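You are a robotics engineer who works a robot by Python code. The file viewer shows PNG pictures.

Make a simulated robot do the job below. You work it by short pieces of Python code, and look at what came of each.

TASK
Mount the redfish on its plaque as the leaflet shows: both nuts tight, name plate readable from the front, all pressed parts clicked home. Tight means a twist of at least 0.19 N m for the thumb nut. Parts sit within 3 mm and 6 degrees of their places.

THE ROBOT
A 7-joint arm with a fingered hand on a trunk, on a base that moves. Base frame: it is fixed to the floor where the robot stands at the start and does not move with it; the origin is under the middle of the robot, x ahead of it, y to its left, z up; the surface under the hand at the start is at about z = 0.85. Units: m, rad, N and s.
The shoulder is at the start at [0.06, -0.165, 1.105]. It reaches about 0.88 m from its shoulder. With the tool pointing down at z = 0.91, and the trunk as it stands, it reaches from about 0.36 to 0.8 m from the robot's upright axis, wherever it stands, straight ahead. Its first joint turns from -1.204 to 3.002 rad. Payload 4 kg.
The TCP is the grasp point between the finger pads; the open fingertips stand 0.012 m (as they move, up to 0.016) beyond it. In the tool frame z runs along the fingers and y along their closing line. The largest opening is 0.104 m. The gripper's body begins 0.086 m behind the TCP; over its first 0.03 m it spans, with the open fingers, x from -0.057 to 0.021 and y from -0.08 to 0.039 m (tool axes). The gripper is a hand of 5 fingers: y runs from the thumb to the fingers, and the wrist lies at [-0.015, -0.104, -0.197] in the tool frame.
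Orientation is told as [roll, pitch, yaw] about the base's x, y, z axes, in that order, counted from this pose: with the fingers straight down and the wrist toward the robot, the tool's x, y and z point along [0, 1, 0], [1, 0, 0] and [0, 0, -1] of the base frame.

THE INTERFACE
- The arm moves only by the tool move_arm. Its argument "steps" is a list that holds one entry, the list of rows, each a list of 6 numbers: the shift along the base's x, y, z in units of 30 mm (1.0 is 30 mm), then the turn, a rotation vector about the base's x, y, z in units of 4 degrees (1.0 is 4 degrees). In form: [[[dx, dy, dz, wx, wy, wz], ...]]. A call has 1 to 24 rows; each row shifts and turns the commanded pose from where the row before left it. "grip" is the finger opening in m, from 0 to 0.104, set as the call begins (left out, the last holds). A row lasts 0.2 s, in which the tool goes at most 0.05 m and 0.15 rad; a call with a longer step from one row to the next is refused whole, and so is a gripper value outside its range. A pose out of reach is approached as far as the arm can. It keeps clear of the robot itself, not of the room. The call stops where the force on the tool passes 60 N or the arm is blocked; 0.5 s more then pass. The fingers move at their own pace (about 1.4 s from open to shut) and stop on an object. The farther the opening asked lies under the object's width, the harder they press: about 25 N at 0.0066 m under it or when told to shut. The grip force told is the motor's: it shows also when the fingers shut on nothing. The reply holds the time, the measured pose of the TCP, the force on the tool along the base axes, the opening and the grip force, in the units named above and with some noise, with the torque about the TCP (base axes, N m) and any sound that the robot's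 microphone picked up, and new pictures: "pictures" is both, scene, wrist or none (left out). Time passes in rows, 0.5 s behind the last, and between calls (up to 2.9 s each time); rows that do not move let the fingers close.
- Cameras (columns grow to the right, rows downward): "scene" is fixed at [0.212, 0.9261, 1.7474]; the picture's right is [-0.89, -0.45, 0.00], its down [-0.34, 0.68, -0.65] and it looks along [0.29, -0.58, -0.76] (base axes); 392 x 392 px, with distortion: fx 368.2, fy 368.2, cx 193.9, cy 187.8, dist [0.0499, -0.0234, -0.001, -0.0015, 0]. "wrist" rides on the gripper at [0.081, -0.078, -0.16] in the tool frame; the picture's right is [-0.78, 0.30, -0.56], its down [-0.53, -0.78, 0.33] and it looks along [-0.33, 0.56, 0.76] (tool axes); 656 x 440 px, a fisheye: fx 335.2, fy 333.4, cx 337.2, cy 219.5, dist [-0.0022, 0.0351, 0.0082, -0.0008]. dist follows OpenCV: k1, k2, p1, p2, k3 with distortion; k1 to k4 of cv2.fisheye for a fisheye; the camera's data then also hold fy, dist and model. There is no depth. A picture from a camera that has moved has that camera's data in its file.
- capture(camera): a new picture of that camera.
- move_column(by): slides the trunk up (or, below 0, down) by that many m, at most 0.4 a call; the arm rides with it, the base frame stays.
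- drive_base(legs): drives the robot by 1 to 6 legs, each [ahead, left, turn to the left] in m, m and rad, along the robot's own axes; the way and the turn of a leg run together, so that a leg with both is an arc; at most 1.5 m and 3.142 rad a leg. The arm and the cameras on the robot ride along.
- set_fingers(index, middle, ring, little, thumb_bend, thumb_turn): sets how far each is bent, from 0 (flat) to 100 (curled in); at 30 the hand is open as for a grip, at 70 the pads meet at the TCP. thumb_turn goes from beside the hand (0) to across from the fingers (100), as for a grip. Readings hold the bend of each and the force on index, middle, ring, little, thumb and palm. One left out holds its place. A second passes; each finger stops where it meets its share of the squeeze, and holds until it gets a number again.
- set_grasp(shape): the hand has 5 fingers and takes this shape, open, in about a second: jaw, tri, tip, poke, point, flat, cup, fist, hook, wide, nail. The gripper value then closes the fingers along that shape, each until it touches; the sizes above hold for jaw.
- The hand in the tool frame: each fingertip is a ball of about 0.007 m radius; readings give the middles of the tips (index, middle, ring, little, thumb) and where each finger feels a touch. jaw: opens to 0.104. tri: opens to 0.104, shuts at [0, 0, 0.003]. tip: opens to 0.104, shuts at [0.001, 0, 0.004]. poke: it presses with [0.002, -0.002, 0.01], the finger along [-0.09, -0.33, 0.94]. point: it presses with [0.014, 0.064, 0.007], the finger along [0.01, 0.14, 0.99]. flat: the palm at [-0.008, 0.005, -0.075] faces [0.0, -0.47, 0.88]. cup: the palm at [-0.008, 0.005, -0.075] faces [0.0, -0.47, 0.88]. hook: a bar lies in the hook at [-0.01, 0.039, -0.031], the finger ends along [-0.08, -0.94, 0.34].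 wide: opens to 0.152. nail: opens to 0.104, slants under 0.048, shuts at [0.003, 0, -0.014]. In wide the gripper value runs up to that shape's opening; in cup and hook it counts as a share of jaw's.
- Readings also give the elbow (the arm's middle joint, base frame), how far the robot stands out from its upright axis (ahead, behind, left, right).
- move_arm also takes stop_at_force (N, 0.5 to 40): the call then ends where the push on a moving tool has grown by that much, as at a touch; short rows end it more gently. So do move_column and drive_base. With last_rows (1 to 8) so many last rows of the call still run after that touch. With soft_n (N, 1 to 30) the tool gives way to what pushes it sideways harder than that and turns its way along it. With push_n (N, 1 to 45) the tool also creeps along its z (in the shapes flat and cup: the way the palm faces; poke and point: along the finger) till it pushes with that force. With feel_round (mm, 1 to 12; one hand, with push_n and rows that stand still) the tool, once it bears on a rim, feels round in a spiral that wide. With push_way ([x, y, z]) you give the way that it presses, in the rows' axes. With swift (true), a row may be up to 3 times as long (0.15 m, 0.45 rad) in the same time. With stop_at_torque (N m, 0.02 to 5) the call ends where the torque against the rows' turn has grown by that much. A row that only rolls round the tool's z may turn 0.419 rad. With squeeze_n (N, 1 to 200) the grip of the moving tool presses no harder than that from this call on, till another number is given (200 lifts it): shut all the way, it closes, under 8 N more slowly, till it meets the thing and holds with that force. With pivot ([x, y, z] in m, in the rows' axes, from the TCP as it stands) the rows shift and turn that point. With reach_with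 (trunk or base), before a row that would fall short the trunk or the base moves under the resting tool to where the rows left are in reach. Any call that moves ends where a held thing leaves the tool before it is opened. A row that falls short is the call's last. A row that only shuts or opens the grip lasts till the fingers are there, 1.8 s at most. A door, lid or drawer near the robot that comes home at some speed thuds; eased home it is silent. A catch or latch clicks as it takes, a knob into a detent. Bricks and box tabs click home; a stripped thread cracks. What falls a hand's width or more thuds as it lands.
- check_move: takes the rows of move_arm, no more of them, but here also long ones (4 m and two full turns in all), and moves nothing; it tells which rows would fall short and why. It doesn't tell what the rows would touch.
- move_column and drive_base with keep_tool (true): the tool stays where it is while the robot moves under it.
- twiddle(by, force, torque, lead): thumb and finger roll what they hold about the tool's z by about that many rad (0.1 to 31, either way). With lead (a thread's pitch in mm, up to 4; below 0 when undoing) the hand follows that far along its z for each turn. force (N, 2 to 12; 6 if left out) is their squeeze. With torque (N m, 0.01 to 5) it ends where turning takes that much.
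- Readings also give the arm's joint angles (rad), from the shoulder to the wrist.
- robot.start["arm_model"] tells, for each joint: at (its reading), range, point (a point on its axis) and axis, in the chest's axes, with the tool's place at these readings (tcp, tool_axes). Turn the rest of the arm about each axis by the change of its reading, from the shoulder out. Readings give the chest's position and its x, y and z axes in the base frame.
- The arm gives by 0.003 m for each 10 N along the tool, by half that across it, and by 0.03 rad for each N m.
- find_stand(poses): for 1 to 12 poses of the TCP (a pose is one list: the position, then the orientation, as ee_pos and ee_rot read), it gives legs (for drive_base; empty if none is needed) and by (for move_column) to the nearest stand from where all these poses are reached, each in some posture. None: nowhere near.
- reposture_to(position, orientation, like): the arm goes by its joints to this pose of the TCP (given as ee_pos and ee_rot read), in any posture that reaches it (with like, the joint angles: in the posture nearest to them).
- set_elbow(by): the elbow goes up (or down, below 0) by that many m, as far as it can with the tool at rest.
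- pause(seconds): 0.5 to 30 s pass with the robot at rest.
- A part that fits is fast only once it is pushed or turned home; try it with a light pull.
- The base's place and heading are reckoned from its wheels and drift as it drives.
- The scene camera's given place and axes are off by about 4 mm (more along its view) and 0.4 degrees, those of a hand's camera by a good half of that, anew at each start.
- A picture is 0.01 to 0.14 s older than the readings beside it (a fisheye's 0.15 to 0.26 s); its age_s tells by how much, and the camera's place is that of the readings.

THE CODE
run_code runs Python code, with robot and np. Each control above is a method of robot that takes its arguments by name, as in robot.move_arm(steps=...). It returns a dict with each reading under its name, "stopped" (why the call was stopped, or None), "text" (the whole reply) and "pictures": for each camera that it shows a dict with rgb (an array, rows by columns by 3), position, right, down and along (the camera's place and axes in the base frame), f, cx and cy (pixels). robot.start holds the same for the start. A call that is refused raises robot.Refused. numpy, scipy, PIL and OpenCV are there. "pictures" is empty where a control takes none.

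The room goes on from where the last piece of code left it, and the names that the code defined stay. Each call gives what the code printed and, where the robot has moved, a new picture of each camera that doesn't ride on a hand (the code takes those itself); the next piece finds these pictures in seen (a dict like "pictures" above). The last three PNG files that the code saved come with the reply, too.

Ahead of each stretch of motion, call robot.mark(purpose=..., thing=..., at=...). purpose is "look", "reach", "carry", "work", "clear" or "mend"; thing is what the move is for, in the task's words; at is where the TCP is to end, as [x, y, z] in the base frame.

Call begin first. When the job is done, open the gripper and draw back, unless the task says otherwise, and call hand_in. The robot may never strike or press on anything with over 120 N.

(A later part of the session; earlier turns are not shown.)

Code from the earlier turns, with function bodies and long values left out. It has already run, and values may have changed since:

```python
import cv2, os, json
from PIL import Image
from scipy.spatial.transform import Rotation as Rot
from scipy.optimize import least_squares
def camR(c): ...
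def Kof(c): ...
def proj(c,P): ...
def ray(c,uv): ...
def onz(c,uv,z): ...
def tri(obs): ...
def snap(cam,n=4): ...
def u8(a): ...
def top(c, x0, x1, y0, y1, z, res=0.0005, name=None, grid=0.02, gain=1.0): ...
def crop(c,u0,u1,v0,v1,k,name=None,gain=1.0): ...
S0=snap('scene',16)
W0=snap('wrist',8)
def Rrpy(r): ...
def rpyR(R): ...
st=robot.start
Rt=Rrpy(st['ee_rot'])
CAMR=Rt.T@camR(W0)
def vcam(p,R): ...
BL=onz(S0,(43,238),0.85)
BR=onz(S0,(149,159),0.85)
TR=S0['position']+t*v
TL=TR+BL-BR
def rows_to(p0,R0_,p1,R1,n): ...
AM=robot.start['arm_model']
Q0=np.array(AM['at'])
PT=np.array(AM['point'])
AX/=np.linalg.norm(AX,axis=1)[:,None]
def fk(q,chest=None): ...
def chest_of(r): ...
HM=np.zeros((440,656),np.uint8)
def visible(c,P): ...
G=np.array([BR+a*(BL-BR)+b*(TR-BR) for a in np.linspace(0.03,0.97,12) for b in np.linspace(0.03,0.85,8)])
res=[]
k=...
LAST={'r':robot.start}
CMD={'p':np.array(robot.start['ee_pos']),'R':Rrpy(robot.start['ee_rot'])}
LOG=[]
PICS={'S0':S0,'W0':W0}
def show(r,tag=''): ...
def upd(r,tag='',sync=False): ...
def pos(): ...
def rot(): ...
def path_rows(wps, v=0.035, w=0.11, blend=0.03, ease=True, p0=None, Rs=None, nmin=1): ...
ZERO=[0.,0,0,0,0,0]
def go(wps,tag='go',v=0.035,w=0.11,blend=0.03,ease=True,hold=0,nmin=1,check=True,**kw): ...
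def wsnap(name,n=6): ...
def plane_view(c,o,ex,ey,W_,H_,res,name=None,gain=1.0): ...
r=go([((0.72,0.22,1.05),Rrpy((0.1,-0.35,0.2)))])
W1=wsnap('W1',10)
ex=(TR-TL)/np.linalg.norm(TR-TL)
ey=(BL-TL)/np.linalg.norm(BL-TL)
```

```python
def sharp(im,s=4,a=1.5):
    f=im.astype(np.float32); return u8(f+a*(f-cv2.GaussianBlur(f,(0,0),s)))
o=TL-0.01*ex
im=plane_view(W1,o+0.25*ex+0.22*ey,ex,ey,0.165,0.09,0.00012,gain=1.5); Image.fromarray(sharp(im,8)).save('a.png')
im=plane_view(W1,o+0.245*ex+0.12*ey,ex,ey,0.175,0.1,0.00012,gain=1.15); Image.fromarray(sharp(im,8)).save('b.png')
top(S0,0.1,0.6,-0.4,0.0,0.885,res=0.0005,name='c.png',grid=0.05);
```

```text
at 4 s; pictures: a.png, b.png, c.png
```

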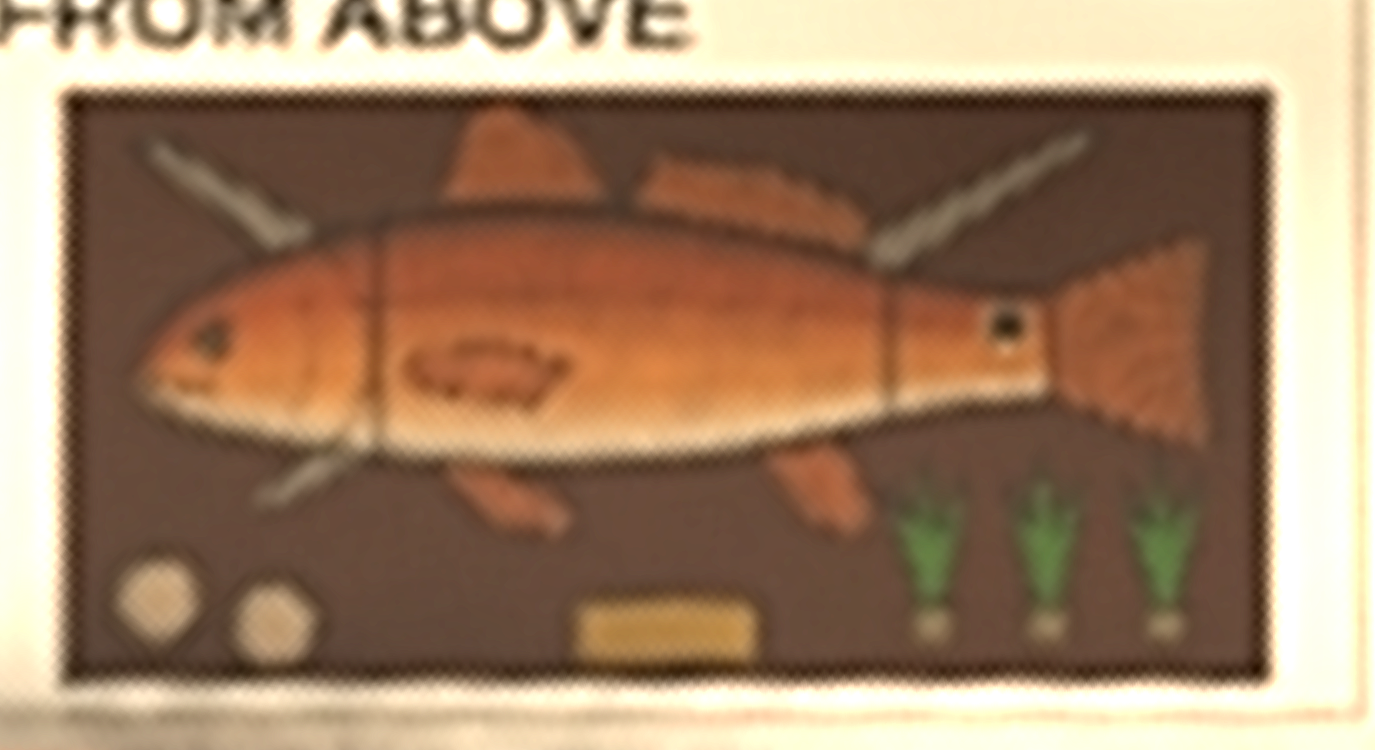

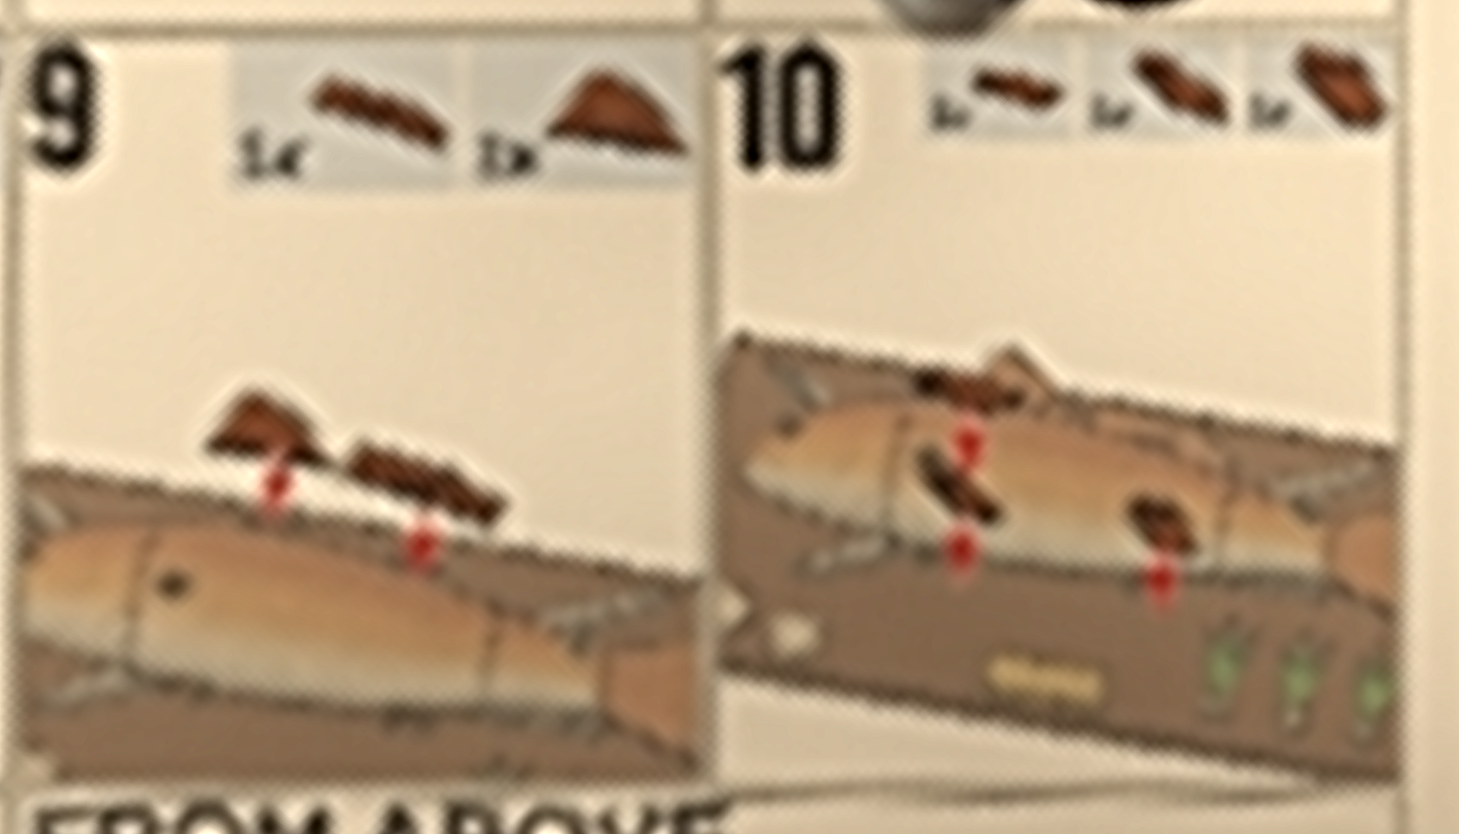

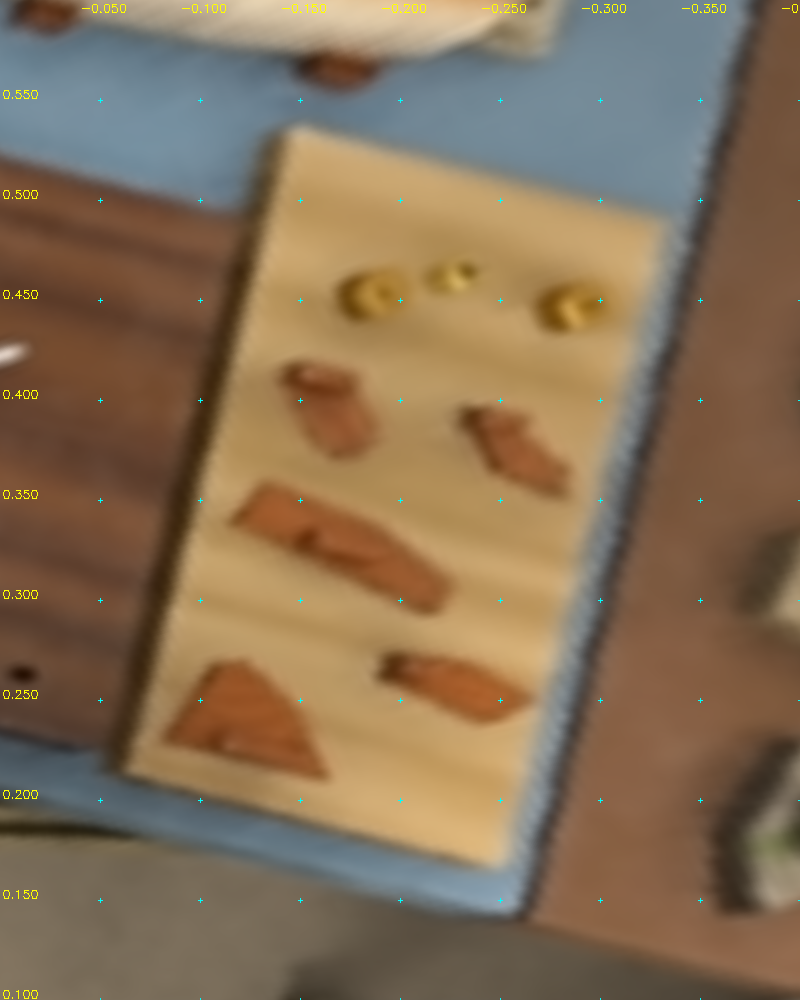

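```python
L=[robot.capture(camera='wrist')['pictures']['wrist'] for _ in range(4)]
for l in L: print(l['position'],l['along'])
def gcrop(c,u0,u1,v0,v1,k,name=None,gain=1.0,step=10,marks=None):
    im=crop(c,u0,u1,v0,v1,k,gain=gain).copy()
    for u in range(int(np.ceil(u0/step))*step,int(u1),step):
        x=int(round((u-u0)*k)); cv2.line(im,(x,0),(x,8),(0,255,255),1); cv2.putText(im,str(u),(x-12,20),0,0.4,(0,255,255),1)
        for v in range(int(np.ceil(v0/step))*step,int(v1),step): im[int(round((v-v0)*k))%im.shape[0],x%im.shape[1]]=(0,255,255)
    for v in range(int(np.ceil(v0/step))*step,int(v1),step):
        y=int(round((v-v0)*k)); cv2.line(im,(0,y),(8,y),(0,255,255),1); cv2.putText(im,str(v),(10,y+4),0,0.4,(0,255,255),1)
    if marks is not None:
        for m in np.reshape(marks,(-1,2)): cv2.drawMarker(im,(int(round((m[0]-u0)*k)),int(round((m[1]-v0)*k))),(255,0,255),cv2.MARKER_CROSS,9,1)
    if name: Image.fromarray(im).save(name)
    return im
def tips(r=None):
    r=r or LAST['r']; return np.array(r['fingertips'])@Rrpy(r['ee_rot']).T+np.array(r['ee_pos'])
gcrop(S0,125,255,55,145,10,'a.png')
gcrop(W1,260,440,150,410,4,'b.png',marks=proj(W1,tips()))
im=np.hstack([gcrop(S0,185,210,197,225,20,step=5),gcrop(S0,248,273,138,166,20,step=5),gcrop(W0,48,76,310,338,20,step=5)]); Image.fromarray(im).save('c.png')
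```

```text
[0.5766 0.2589 1.1789] [ 0.8315 -0.0906 -0.5481]
[0.5766 0.2589 1.1789] [ 0.8315 -0.0906 -0.5481]
[0.5766 0.2589 1.1789] [ 0.8315 -0.0906 -0.5481]
[0.5766 0.2589 1.1789] [ 0.8315 -0.0906 -0.5481]
at 4 s; pictures: a.png, b.png, c.png
```

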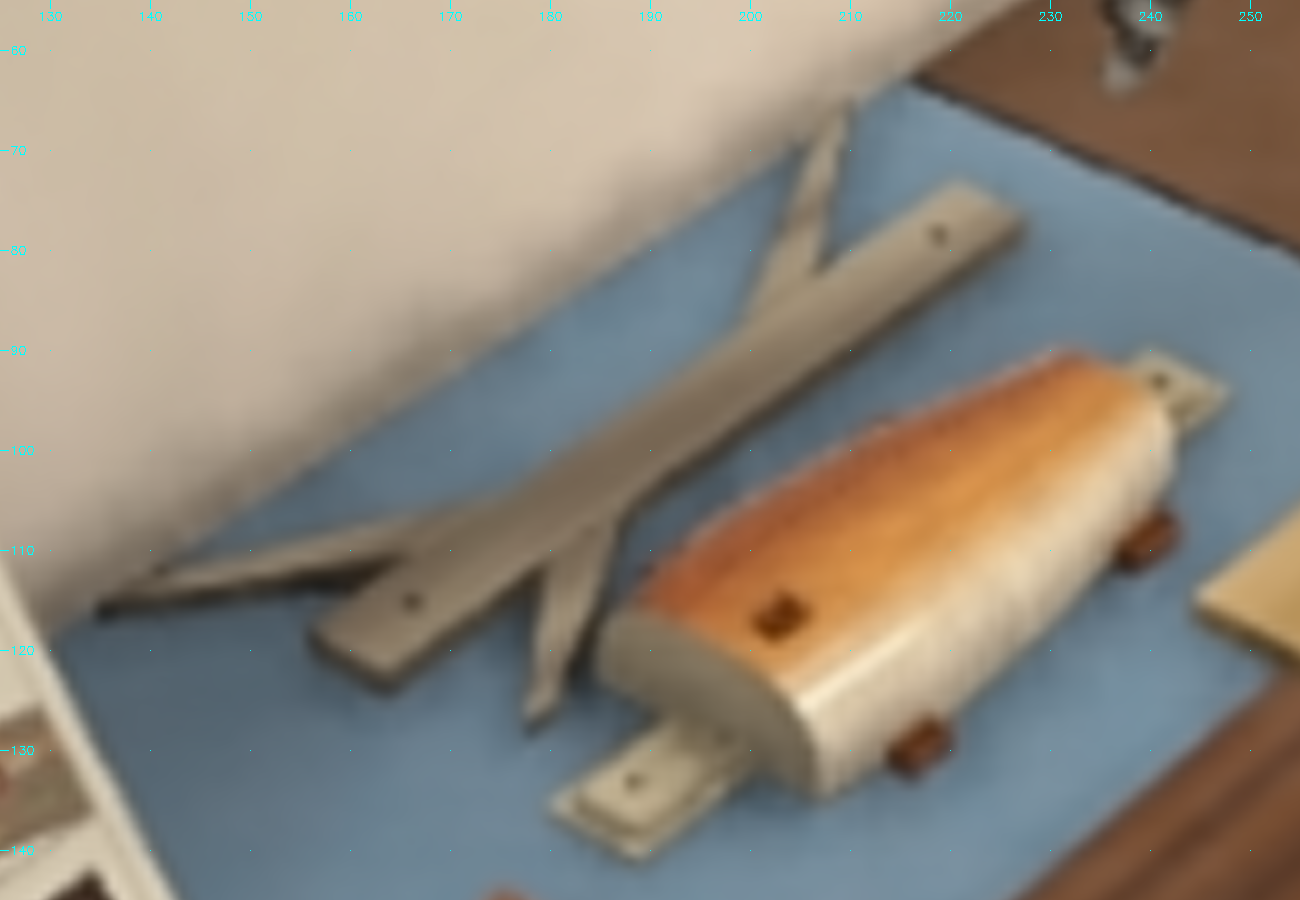

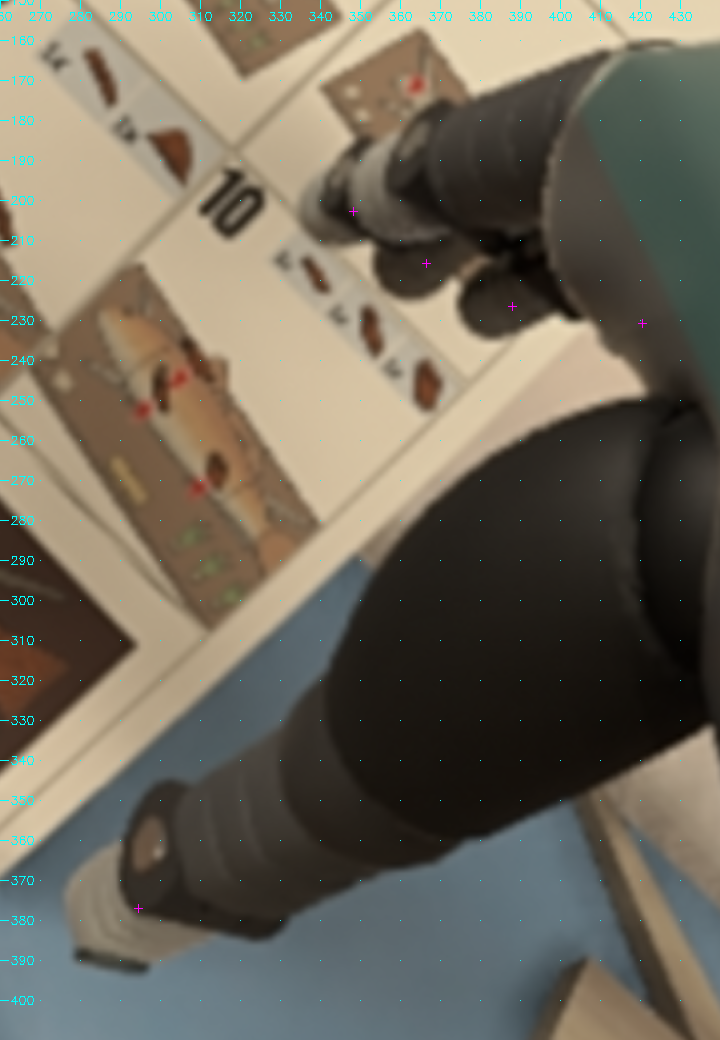

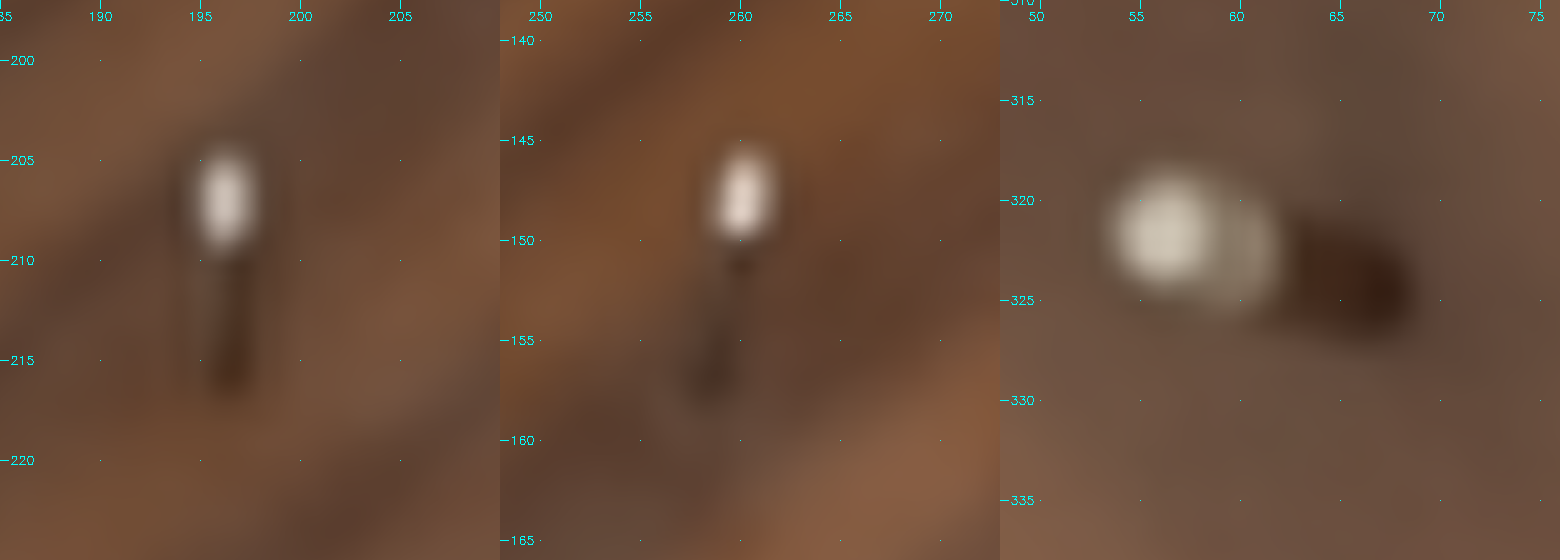

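```python
def blob(c,uv,r=4,sign=-1,thr=0.4,it=3,ch=None):
    uv=np.array(uv,float); g=c['rgb'].astype(np.float32).mean(2) if ch is None else c['rgb'].astype(np.float32)@np.array(ch,np.float32)
    for _ in range(it):
        d=np.arange(-r,r+1e-6,0.25); U,V=np.meshgrid(uv[0]+d,uv[1]+d); w=cv2.remap(g,U.astype(np.float32),V.astype(np.float32),cv2.INTER_CUBIC)
        rr=np.hypot(U-uv[0],V-uv[1]); ring=(rr>r*0.8)&(rr<=r)
        A=np.c_[np.ones(ring.sum()),U[ring]-uv[0],V[ring]-uv[1]]; co=np.linalg.lstsq(A,w[ring],rcond=None)[0]
        a=sign*(w-(co[0]+co[1]*(U-uv[0])+co[2]*(V-uv[1])))*(rr<=r); a=np.clip(a-thr*a.max(),0,None)
        uv=np.array([(a*U).sum(),(a*V).sum()])/a.sum()
    return uv
hl=tri([(S0,blob(S0,(166.2,115.1),2.5)),(W0,blob(W0,(262,122),5)),(W1,blob(W1,(421,415.5),5))]); print(hl)
hr=onz(S0,blob(S0,(218.8,78.4),2.5),hl[0][2]); hl0=onz(S0,blob(S0,(166.2,115.1),2.5),hl[0][2]); d=hl0-hr; print(hl0,hr,np.linalg.norm(d),np.degrees(np.arctan2(-d[0],d[1])))
sr=tri([(S0,(260.3,146.3)),(W0,(56.2,321.5))]); print(sr, tri([(S0,(258.4,157.3)),(W0,(66.3,324.4))]))
sl=onz(S0,(196.2,205.6),sr[0][2]); d=sl-sr[0]; print(sl,np.linalg.norm(d),np.degrees(np.arctan2(-d[0],d[1])))
print(onz(S0,(196.4,216.2),0.866),onz(S0,(258.4,157.3),0.866))
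print('wall',onz(S0,[(130,119),(216,63)],0.85))
print('body holes',onz(S0,[blob(S0,(188.3,133.1),2.5),blob(S0,(241,93),2.5)],0.868))
```

```text
(array([ 0.8008, -0.023 ,  0.8686]), [array([0.4, 1.6]), array([ 1.1, -1.4]), array([ 3. , -0.3])])
[ 0.8069 -0.0309  0.8686] [ 0.7285 -0.3443  0.8686] 0.3230461716495609 -14.040124157779257
(array([0.4129, 0.0405, 0.9311]), [array([0.2, 0. ]), array([ 0.2, -0.8])]) (array([0.4127, 0.0401, 0.8812]), [array([0.2, 0. ]), array([ 0.2, -0.5])])
[0.4915 0.3518 0.9311] 0.3210646209622851 -14.165843449001795
[0.4956 0.3415 0.866 ] [0.4168 0.0247 0.866 ]
wall [[ 0.9315  0.0313  0.85  ]
 [ 0.8009 -0.4773  0.85  ]]
body holes [[ 0.6854  0.0226  0.868 ]
 [ 0.6066 -0.2891  0.868 ]]
at 4 s; pictures: none, as the robot has not moved
```

```python
YAW=np.radians(-14.1)
def Rz(y,roll=0,pit=0): return Rot.from_euler('z',y).as_matrix()@Rrpy((roll,pit,0))
A_=np.array([np.cos(YAW),np.sin(YAW),0]); L_=np.array([-np.sin(YAW),np.cos(YAW),0]); Z_=np.array([0,0,1.])
wc=np.array([0.8008,-0.023,0.869])-0.16*L_; print(wc)
robot.mark(purpose='reach',thing='driftwood',at=[wc[0],wc[1],0.875])
r=go([((0.74,-0.05,1.02),Rz(YAW*0.6)),((wc[0],wc[1],0.935),Rz(YAW))],grip=0.066,v=0.04,blend=0.06)
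print(r['joint angles'],r['fingertips'])
W2=wsnap('W2'); gcrop(W2,0,656,0,440,2,'a.png',step=50,marks=proj(W2,tips()))
top(W2,0.62,0.9,-0.38,0.08,0.869,res=0.0004,name='b.png');
```

```text
[ 0.7618 -0.1782  0.869 ]
go t=7.4 pos [0.7609, -0.1747, 0.9405] rot [-0.003, -0.005, -0.247] F [0.2, 0.0, 0.2] M [-0.01, -0.01, -0.01] w 0.0666 gf 0.1 ff [0.0, 0.0, 0.0, 0.0, 0.0, 0.0] 
   | joints allow a turn about the tool's z of: [0.873, -0.524]
   err [-0.9  3.5  5.5] [-0.24 -0.24 -0.05]
[1.607, 0.496, -1.52, 1.042, -2.063, 1.199, -2.274] [[0.0051, 0.0397, 0.0044], [-0.0113, 0.041, 0.0045], [-0.0272, 0.0401, -0.0008], [-0.0416, 0.0407, -0.0124], [-0.0001, -0.0411, 0.0034]]
at 7 s; pictures: scene, a.png, b.png
```

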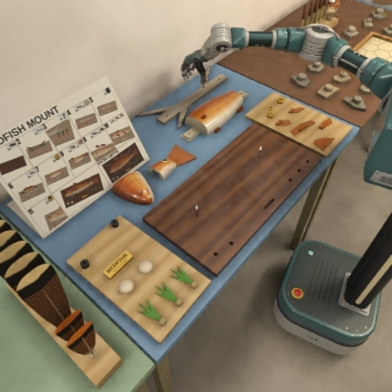

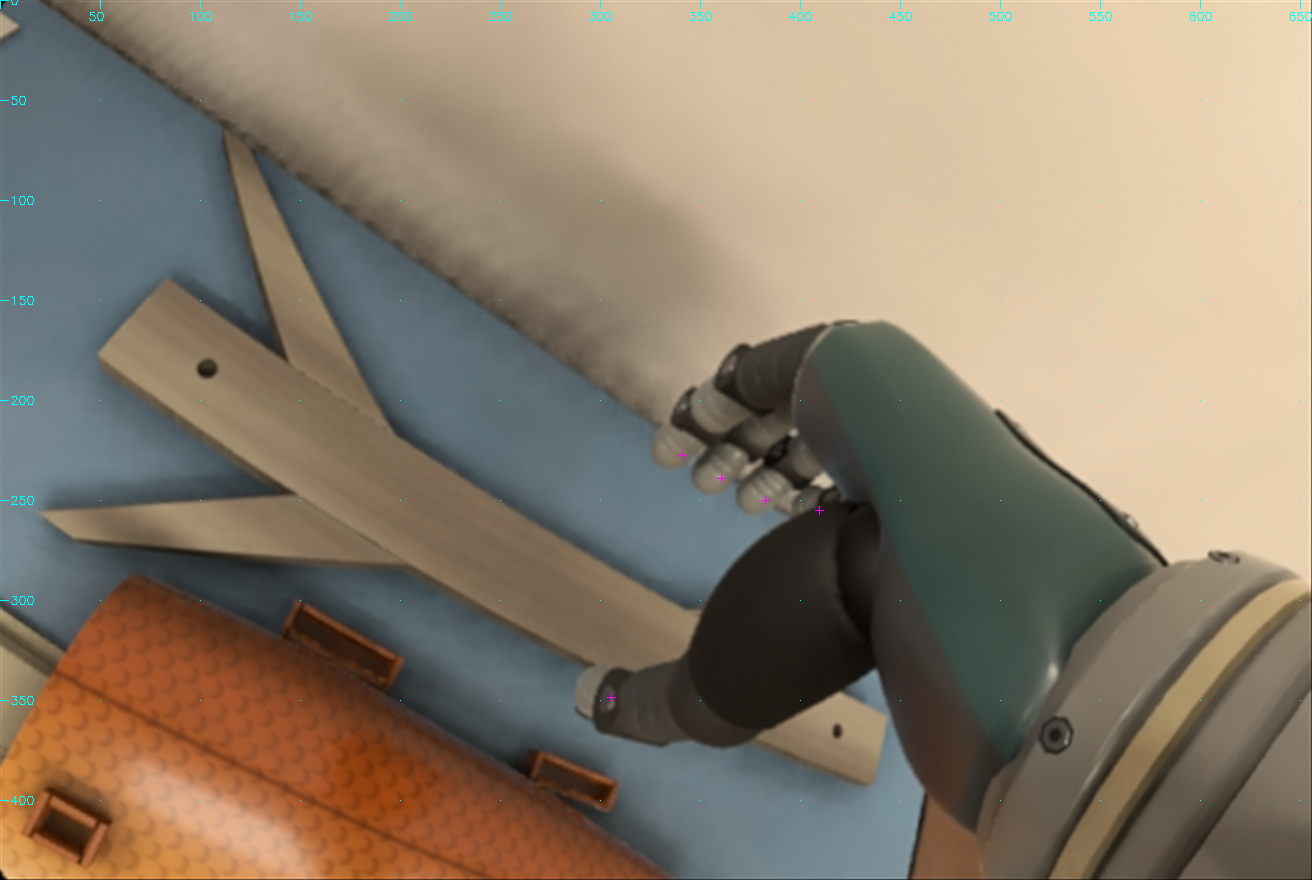

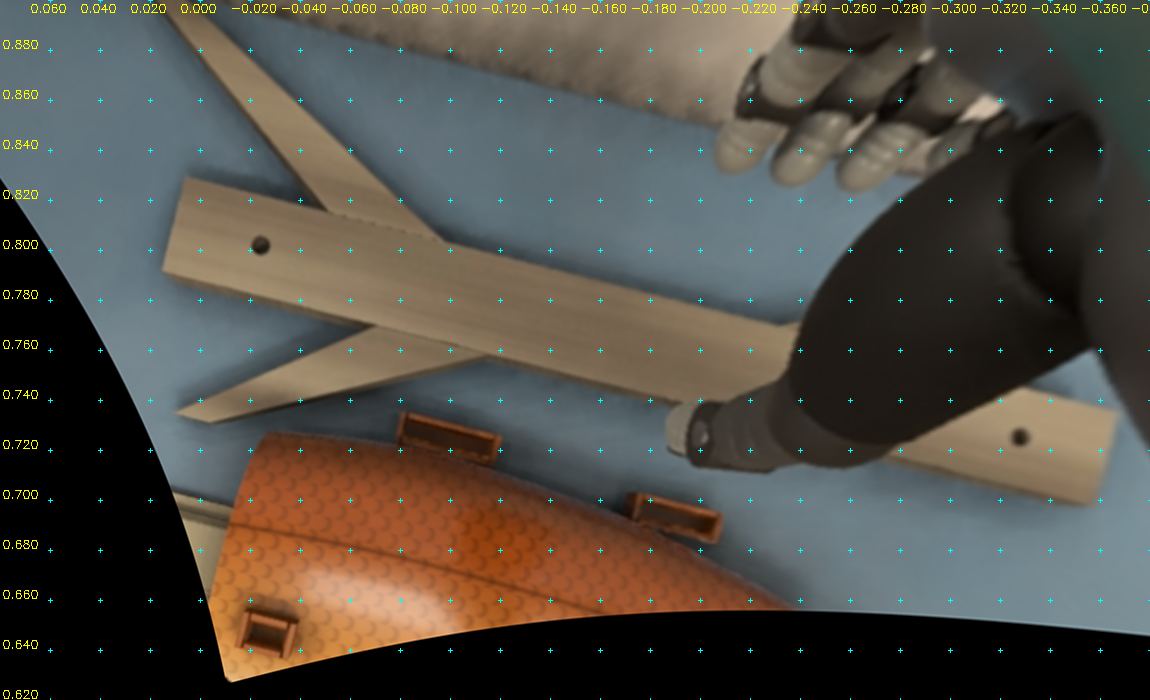

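```python
W0['ee']=(np.array(st['ee_pos']),Rrpy(st['ee_rot'])); W0['r']=st
for c in (W0,W1,W2):
    p,R=c['ee']; print(R.T@(c['position']-p),np.degrees(Rot.from_matrix((R.T@camR(c))@CAMR.T).as_rotvec()), fk(c['r']['joint angles'],chest_of(c['r']))[0]-p)
print(robot.capture(camera='wrist')['pictures']['wrist']['position'],W2['position'])
print(open('now.json').read()[:1500]) if False else None
p=vcam(CMD['p'],CMD['R'])['position']; print('cam expected',p)
gcrop(W2,280,420,195,380,7,'a.png',marks=proj(vcam(*W2['ee']),tips()))
print(tri([(W0,blob(W0,(262,122),5)),(W1,blob(W1,(421,415.5),5)),(W2,blob(W2,(103.5,184),8))]))
print(onz(W2,[blob(W2,(103.5,184),8),blob(W2,(418.5,365.5),6)],0.869))
```

```text
[ 0.0812 -0.0766 -0.1619] [0. 0. 0.] [-0.0014  0.0024  0.0022]
[ 0.0807 -0.0778 -0.16  ] [ 0.1524 -0.0948 -0.0871] [-0.0023  0.002   0.0016]
[ 0.0817 -0.0771 -0.1605] [ 0.1341  0.062  -0.145 ] [-0.0032  0.0028  0.0011]
[ 0.7054 -0.076   1.1004] [ 0.7054 -0.076   1.1004]
cam expected [ 0.7073 -0.0808  1.0969]
(array([ 0.803 , -0.023 ,  0.8625]), [array([ 0.2, -0.2]), array([-0. , -0.5]), array([-0.2,  1.4])])
[[ 0.8013 -0.0242  0.869 ]
 [ 0.7251 -0.3278  0.869 ]]
at 7 s; pictures: a.png
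```

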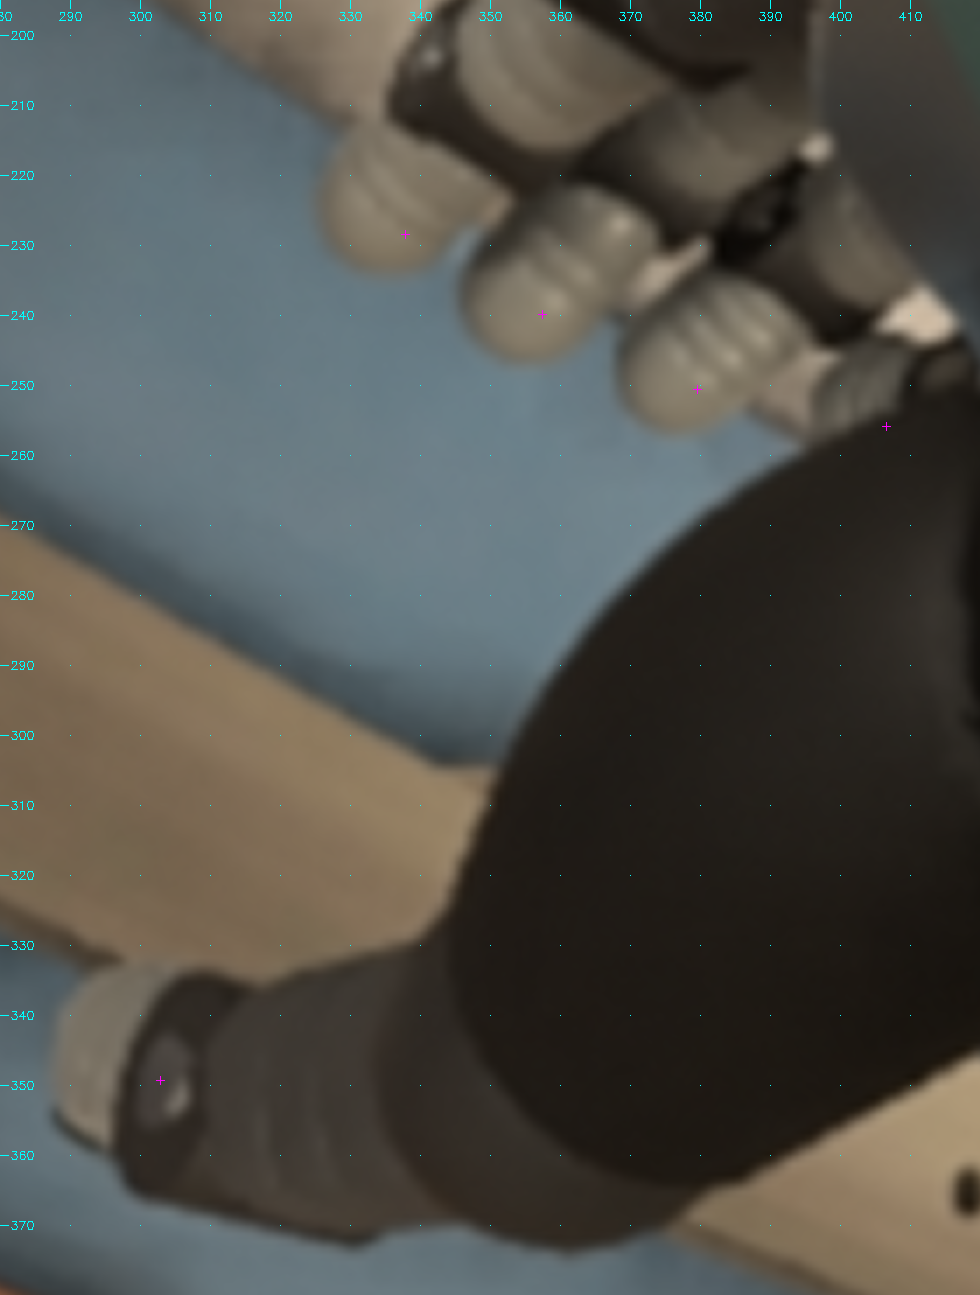

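```python
CAMp=np.array([0.0812,-0.0776,-0.1603])
CAMR=np.mean([Rot.from_matrix(c['ee'][1].T@camR(c)).as_matrix() for c in (W0,W1,W2)],0); u,_,vt=np.linalg.svd(CAMR); CAMR=u@vt
def toolpose(c): R=camR(c)@CAMR.T; return np.array(c['position'])-R@CAMp,R
def sheet(items,name,r=12,k=8,cols=6,gain=1.3):
    T=[]
    for nm,cn,uv in items:
        c=PICS[cn] if isinstance(cn,str) else cn; rr=r if c['model']=='fisheye' else r/2; kk=k*r/rr
        u0,v0=round(uv[0])-rr,round(uv[1])-rr
        im=crop(c,u0,u0+2*rr,v0,v0+2*rr,kk,gain=gain).copy()
        x,y=int(round((uv[0]-u0)*kk)),int(round((uv[1]-v0)*kk)); cv2.drawMarker(im,(x,y),(0,255,255),cv2.MARKER_CROSS,9,1)
        cv2.putText(im,'%s %s %.1f,%.1f'%(nm,cn if isinstance(cn,str) else '',uv[0],uv[1]),(2,12),0,0.38,(255,255,255),1); im[:,-1]=0; im[-1]=0; T.append(im)
    while len(T)%cols: T.append(T[0]*0)
    Image.fromarray(np.vstack([np.hstack(T[i:i+cols]) for i in range(0,len(T),cols)])).save(name)
OB=[]
def ob(nm,cn,uv,r=None,sign=-1,s=0.4):
    if r: uv=blob(PICS[cn],uv,r,sign)
    OB[:]=[o for o in OB if not(o[0]==nm and o[1]==cn)]; OB.append((nm,cn,np.array(uv,float),s))
ob('wL','S0',(166.2,115.1),2.5);ob('wL','W0',(262,122),5);ob('wL','W1',(421,415.5),5);ob('wL','W2',(103.5,184),8)
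ob('wR','S0',(218.8,78.4),2.5);ob('wR','W2',(418.5,365.5),6)
ob('bL','S0',(188.3,133.1),2.5);ob('bL','W0',(194.3,155.5),5)
ob('spot','S0',(165,160.3),2.2);ob('spot','W0',(104,83),9);ob('spot','W1',(241,414),12)
ob('sR','S0',(260.3,146.3));ob('sR','W0',(56.2,321.5))
ob('n1','S0',(270.3,114.3));ob('n1','W0',(264.3,386.5),5);ob('n2','S0',(280.3,99.8));ob('n2','W0',(329,415),4)
ob('sp1','S0',(114.5,221.5));ob('sp1','W1',(23.5,221.5),5)
ob('lf','S0',(149,159));ob('lf','W0',(131.5,69));ob('lf','W1',(258.5,371))
ob('wc1','W0',(237.5,114));ob('wc1','W1',(392.5,411));ob('wc1','W2',(48.5,177))
ob('wc2','W0',(253,103));ob('wc2','W1',(404,390));ob('wc2','W2',(83.5,140))
ob('tw','W0',(222,138));ob('tw','W2',(20.5,256))
ob('peg','W0',(23.5,26));ob('peg','W1',(96,304))
sheet([o[:3] for o in OB],'a.png',cols=7)
```

```text
at 7 s; pictures: a.png
```

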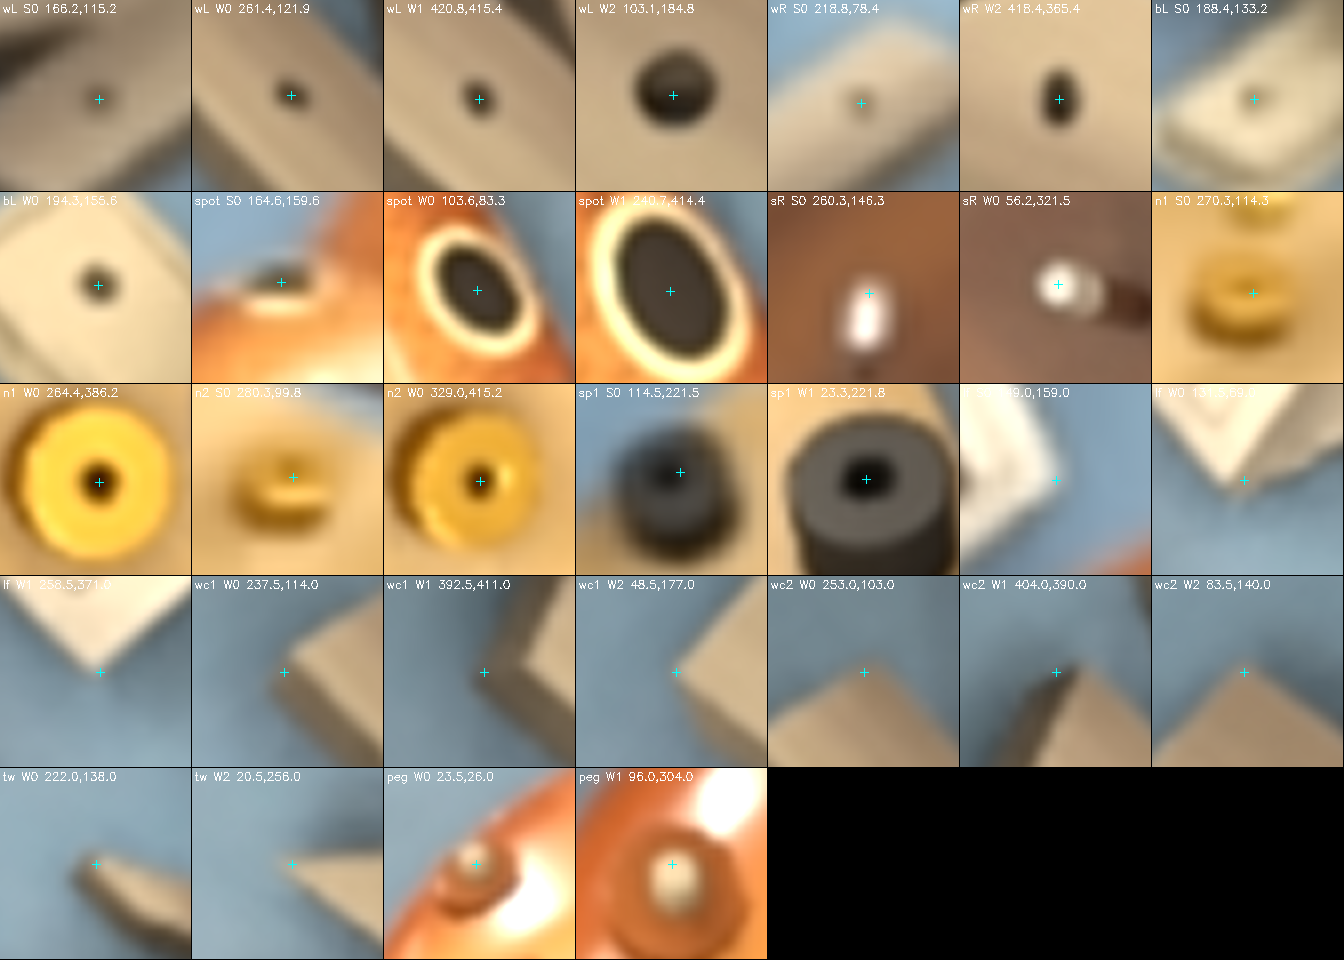

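```python
for a in [('wL','W2',(103.4,184.0)),('sR','S0',(259.9,146.5)),('n1','S0',(269.5,113.7)),('n2','S0',(279.6,99.6)),('sp1','S0',(113.7,221.7)),('lf','W0',(129.5,69.5)),('lf','W1',(258,371)),('lf','S0',(149.1,158.8)),
 ('wc1','W0',(237.7,111.7)),('wc1','W1',(397.3,410.3)),('wc1','W2',(48.3,176.8)),('wc2','W0',(254,100.5)),('wc2','W1',(406.7,388.3)),('wc2','W2',(83.5,138.5)),('tw','W0',(221,136.5)),('tw','W2',(18.5,255.3)),('peg','W0',(23,25.5)),('peg','W1',(96.2,304.7))]:
    ob(*a,s=0.4 if a[0]=='wL' else 0.6)
TIPOB=[(np.array(W2['r']['fingertips'][i]),np.array(uv)) for i,uv in enumerate([(335.3,224.3),(355.3,237.7),(377.5,247.3)])]
CAL={'w':np.zeros(6),'s':np.zeros(6)}
def adj(c,d,e=None):
    c2=dict(c); R=camR(c); p=np.array(c['position'])+R@d[:3]; R=R@Rot.from_rotvec(d[3:]).as_matrix()
    if e is not None: p=p+e[:3]; R=Rot.from_rotvec(e[3:]).as_matrix()@R
    c2['position']=p; c2['right'],c2['down'],c2['along']=R.T; return c2
def C(c):
    c=PICS[c] if isinstance(c,str) else c
    return adj(c,CAL['w'] if c['model']=='fisheye' else CAL['s'])
TOOLCAM=vcam(np.zeros(3),np.eye(3))
def BA(extra=None,tips_s=1.5,pose_s=(0.0004,0.001),verbose=True,obs=None):
    obs=obs or OB
    names=sorted({o[0] for o in obs}); cams=sorted({o[1] for o in obs if PICS[o[1]]['model']=='fisheye'})
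    X0=[]
    for n in names:
        oo=[(C(o[1]),o[2]) for o in obs if o[0]==n]
        X0.append(tri(oo)[0] if len(oo)>1 else onz(oo[0][0],oo[0][1],0.88))
    x0=np.r_[CAL['w'],CAL['s'],np.zeros(6*len(cams)),np.ravel(X0)]; nc=12+6*len(cams)
    def cam(x,cn):
        if cn in cams: i=12+6*cams.index(cn); return adj(PICS[cn],x[:6],x[i:i+6])
        return adj(PICS[cn],x[6:12])
    def f(x,det=False):
        P=dict(zip(names,x[nc:].reshape(-1,3))); r=[]; cc={cn:cam(x,cn) for cn in {o[1] for o in obs}}; D=[]
        for cn in sorted(cc):
            oo=[o for o in obs if o[1]==cn]; e=proj(cc[cn],np.array([P[o[0]] for o in oo]))-np.array([o[2] for o in oo])
            r+=list((e/np.array([o[3] for o in oo])[:,None]).ravel()); D+=[(o[0],cn,k.round(1).tolist()) for o,k in zip(oo,e)]
        tc=adj(TOOLCAM,x[:6]); e=proj(tc,np.array([t[0] for t in TIPOB]))-np.array([t[1] for t in TIPOB]); r+=list(e.ravel()/tips_s); D.append(('tips',e.round(1).tolist()))
        r+=list(x[:3]/0.0018)+list(x[3:6]/0.0035)+list(x[6:9]/np.array([0.004,0.004,0.007]))+list(x[9:12]/0.006)
        r+=list((x[12:nc].reshape(-1,6)/np.repeat(pose_s,3)).ravel())
        r+=[(P[n][2]-0.88)/0.3 for n in names]
        if extra: r+=list(extra(P))
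        return (P,D) if det else np.array(r)
    s=least_squares(f,x0,x_scale=0.001,loss='soft_l1',f_scale=2); P,D=f(s.x,True)
    cov=np.linalg.pinv(s.jac.T@s.jac); sd=np.sqrt(np.diag(cov))
    CAL['w']=s.x[:6]; CAL['s']=s.x[6:12]
    if verbose:
        print('wrist mm/mrad',(s.x[:6]*1e3).round(1),'sd',(sd[:6]*1e3).round(1)); print('scene',(s.x[6:12]*1e3).round(1),'sd',(sd[6:12]*1e3).round(1)); print('cost',s.cost,len(s.fun)-len(s.x))
        print([d for d in D if d[0]=='tips' or np.abs(d[2]).max()>0.7])
        for i,n in enumerate(names): print(n,P[n],(sd[nc+3*i:nc+3*i+3]*1e3).round(1))
    return P
P=BA(extra=lambda P:[(P[a][2]-P['wL'][2])/0.0003 for a in ('wR','wc1','wc2')]+[(P['n1'][2]-P['n2'][2])/0.0005])
d=P['wL']-P['wR']; print(np.linalg.norm(d),np.degrees(np.arctan2(-d[0],d[1])))
```

```text
wrist mm/mrad [ 2.4  1.1  1.3  1.6  2.4 -0.6] sd [0.8 0.7 1.5 2.1 2.8 2. ]
scene [ 0.6  1.4 -0.7 -4.3  0.2 -1.6] sd [3.4 3.4 4.5 2.6 2.7 3.8]
cost 4.589885140358796 48
[('tips', [[0.3, 0.9], [0.1, -0.9], [0.2, 0.5]])]
bL [0.6838 0.0239 0.8598] [1.8 1.1 2.6]
lf [0.747  0.195  0.8549] [1.9 1.1 2.4]
n1 [ 0.4537 -0.1942  0.8754] [1.1 2.3 4.9]
n2 [ 0.4472 -0.2953  0.8754] [1.1 3.5 4.9]
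peg [0.6818 0.355  0.8868] [2.1 1.5 3.2]
sR [0.413  0.039  0.9206] [1.1 1.  3.2]
sp1 [0.692  0.478  0.8752] [1.9 1.8 2.5]
spot [0.6864 0.1935 0.8759] [1.5 0.9 2. ]
tw [0.7363 0.0103 0.8609] [1.3 1.2 2.3]
wL [ 0.8046 -0.0263  0.8629] [1.4 1.  1.8]
wR [ 0.7259 -0.3387  0.8629] [1.1 1.8 1.9]
wc1 [0.7942 0.0143 0.8629] [1.4 1.1 1.8]
wc2 [0.8335 0.0049 0.8628] [1.6 1.1 1.9]
0.3222033280860917 -14.142261533734946
at 7 s; pictures: none, as the robot has not moved
```

```python
def exact():
    c=robot.capture(camera='wrist')['pictures']['wrist']; return toolpose(c)
def sync():
    CMD['p'],CMD['R']=exact(); return CMD['p']
def report(p=None,R=None):
    a,b=exact(); p=CMD['p'] if p is None else p; R=CMD['R'] if R is None else R
    print('   exact',a,'err',((a-p)*1000).round(1),np.degrees(Rot.from_matrix(b@R.T).as_rotvec()).round(2))
sync(); wc=(P['wL']+P['wR'])/2
r=go([((wc[0],wc[1],0.89),Rz(YAW)),((wc[0],wc[1],0.8645),Rz(YAW))],v=0.022,blend=0.01,grip=0.058,hold=2); report()
W3=wsnap('W3'); gcrop(W3,0,656,0,440,2,'a.png',step=50,marks=proj(C(W3),[P['wL'],P['wR']]))
```

```text
go t=8.8 pos [0.7632, -0.1854, 0.8619] rot [-0.003, 0.0, -0.247] F [-0.1, 0.7, 0.6] M [-0.02, 0.03, -0.03] w 0.057 gf 0.0 ff [0.0, 0.1, 0.0, 0.1, 0.1, 0.0] 
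   | mean force: [0.05, 0.11, 0.05] | joints allow a turn about the tool's z of: [0.873, -0.349]
   err [-2.1 -2.9 -2.6] [-0.17  0.04 -0.05]
   exact [ 0.7622 -0.1846  0.8612] err [-3.1 -2.  -3.3] [-0.04  0.17 -0.  ]
at 9 s; pictures: scene, a.png
```

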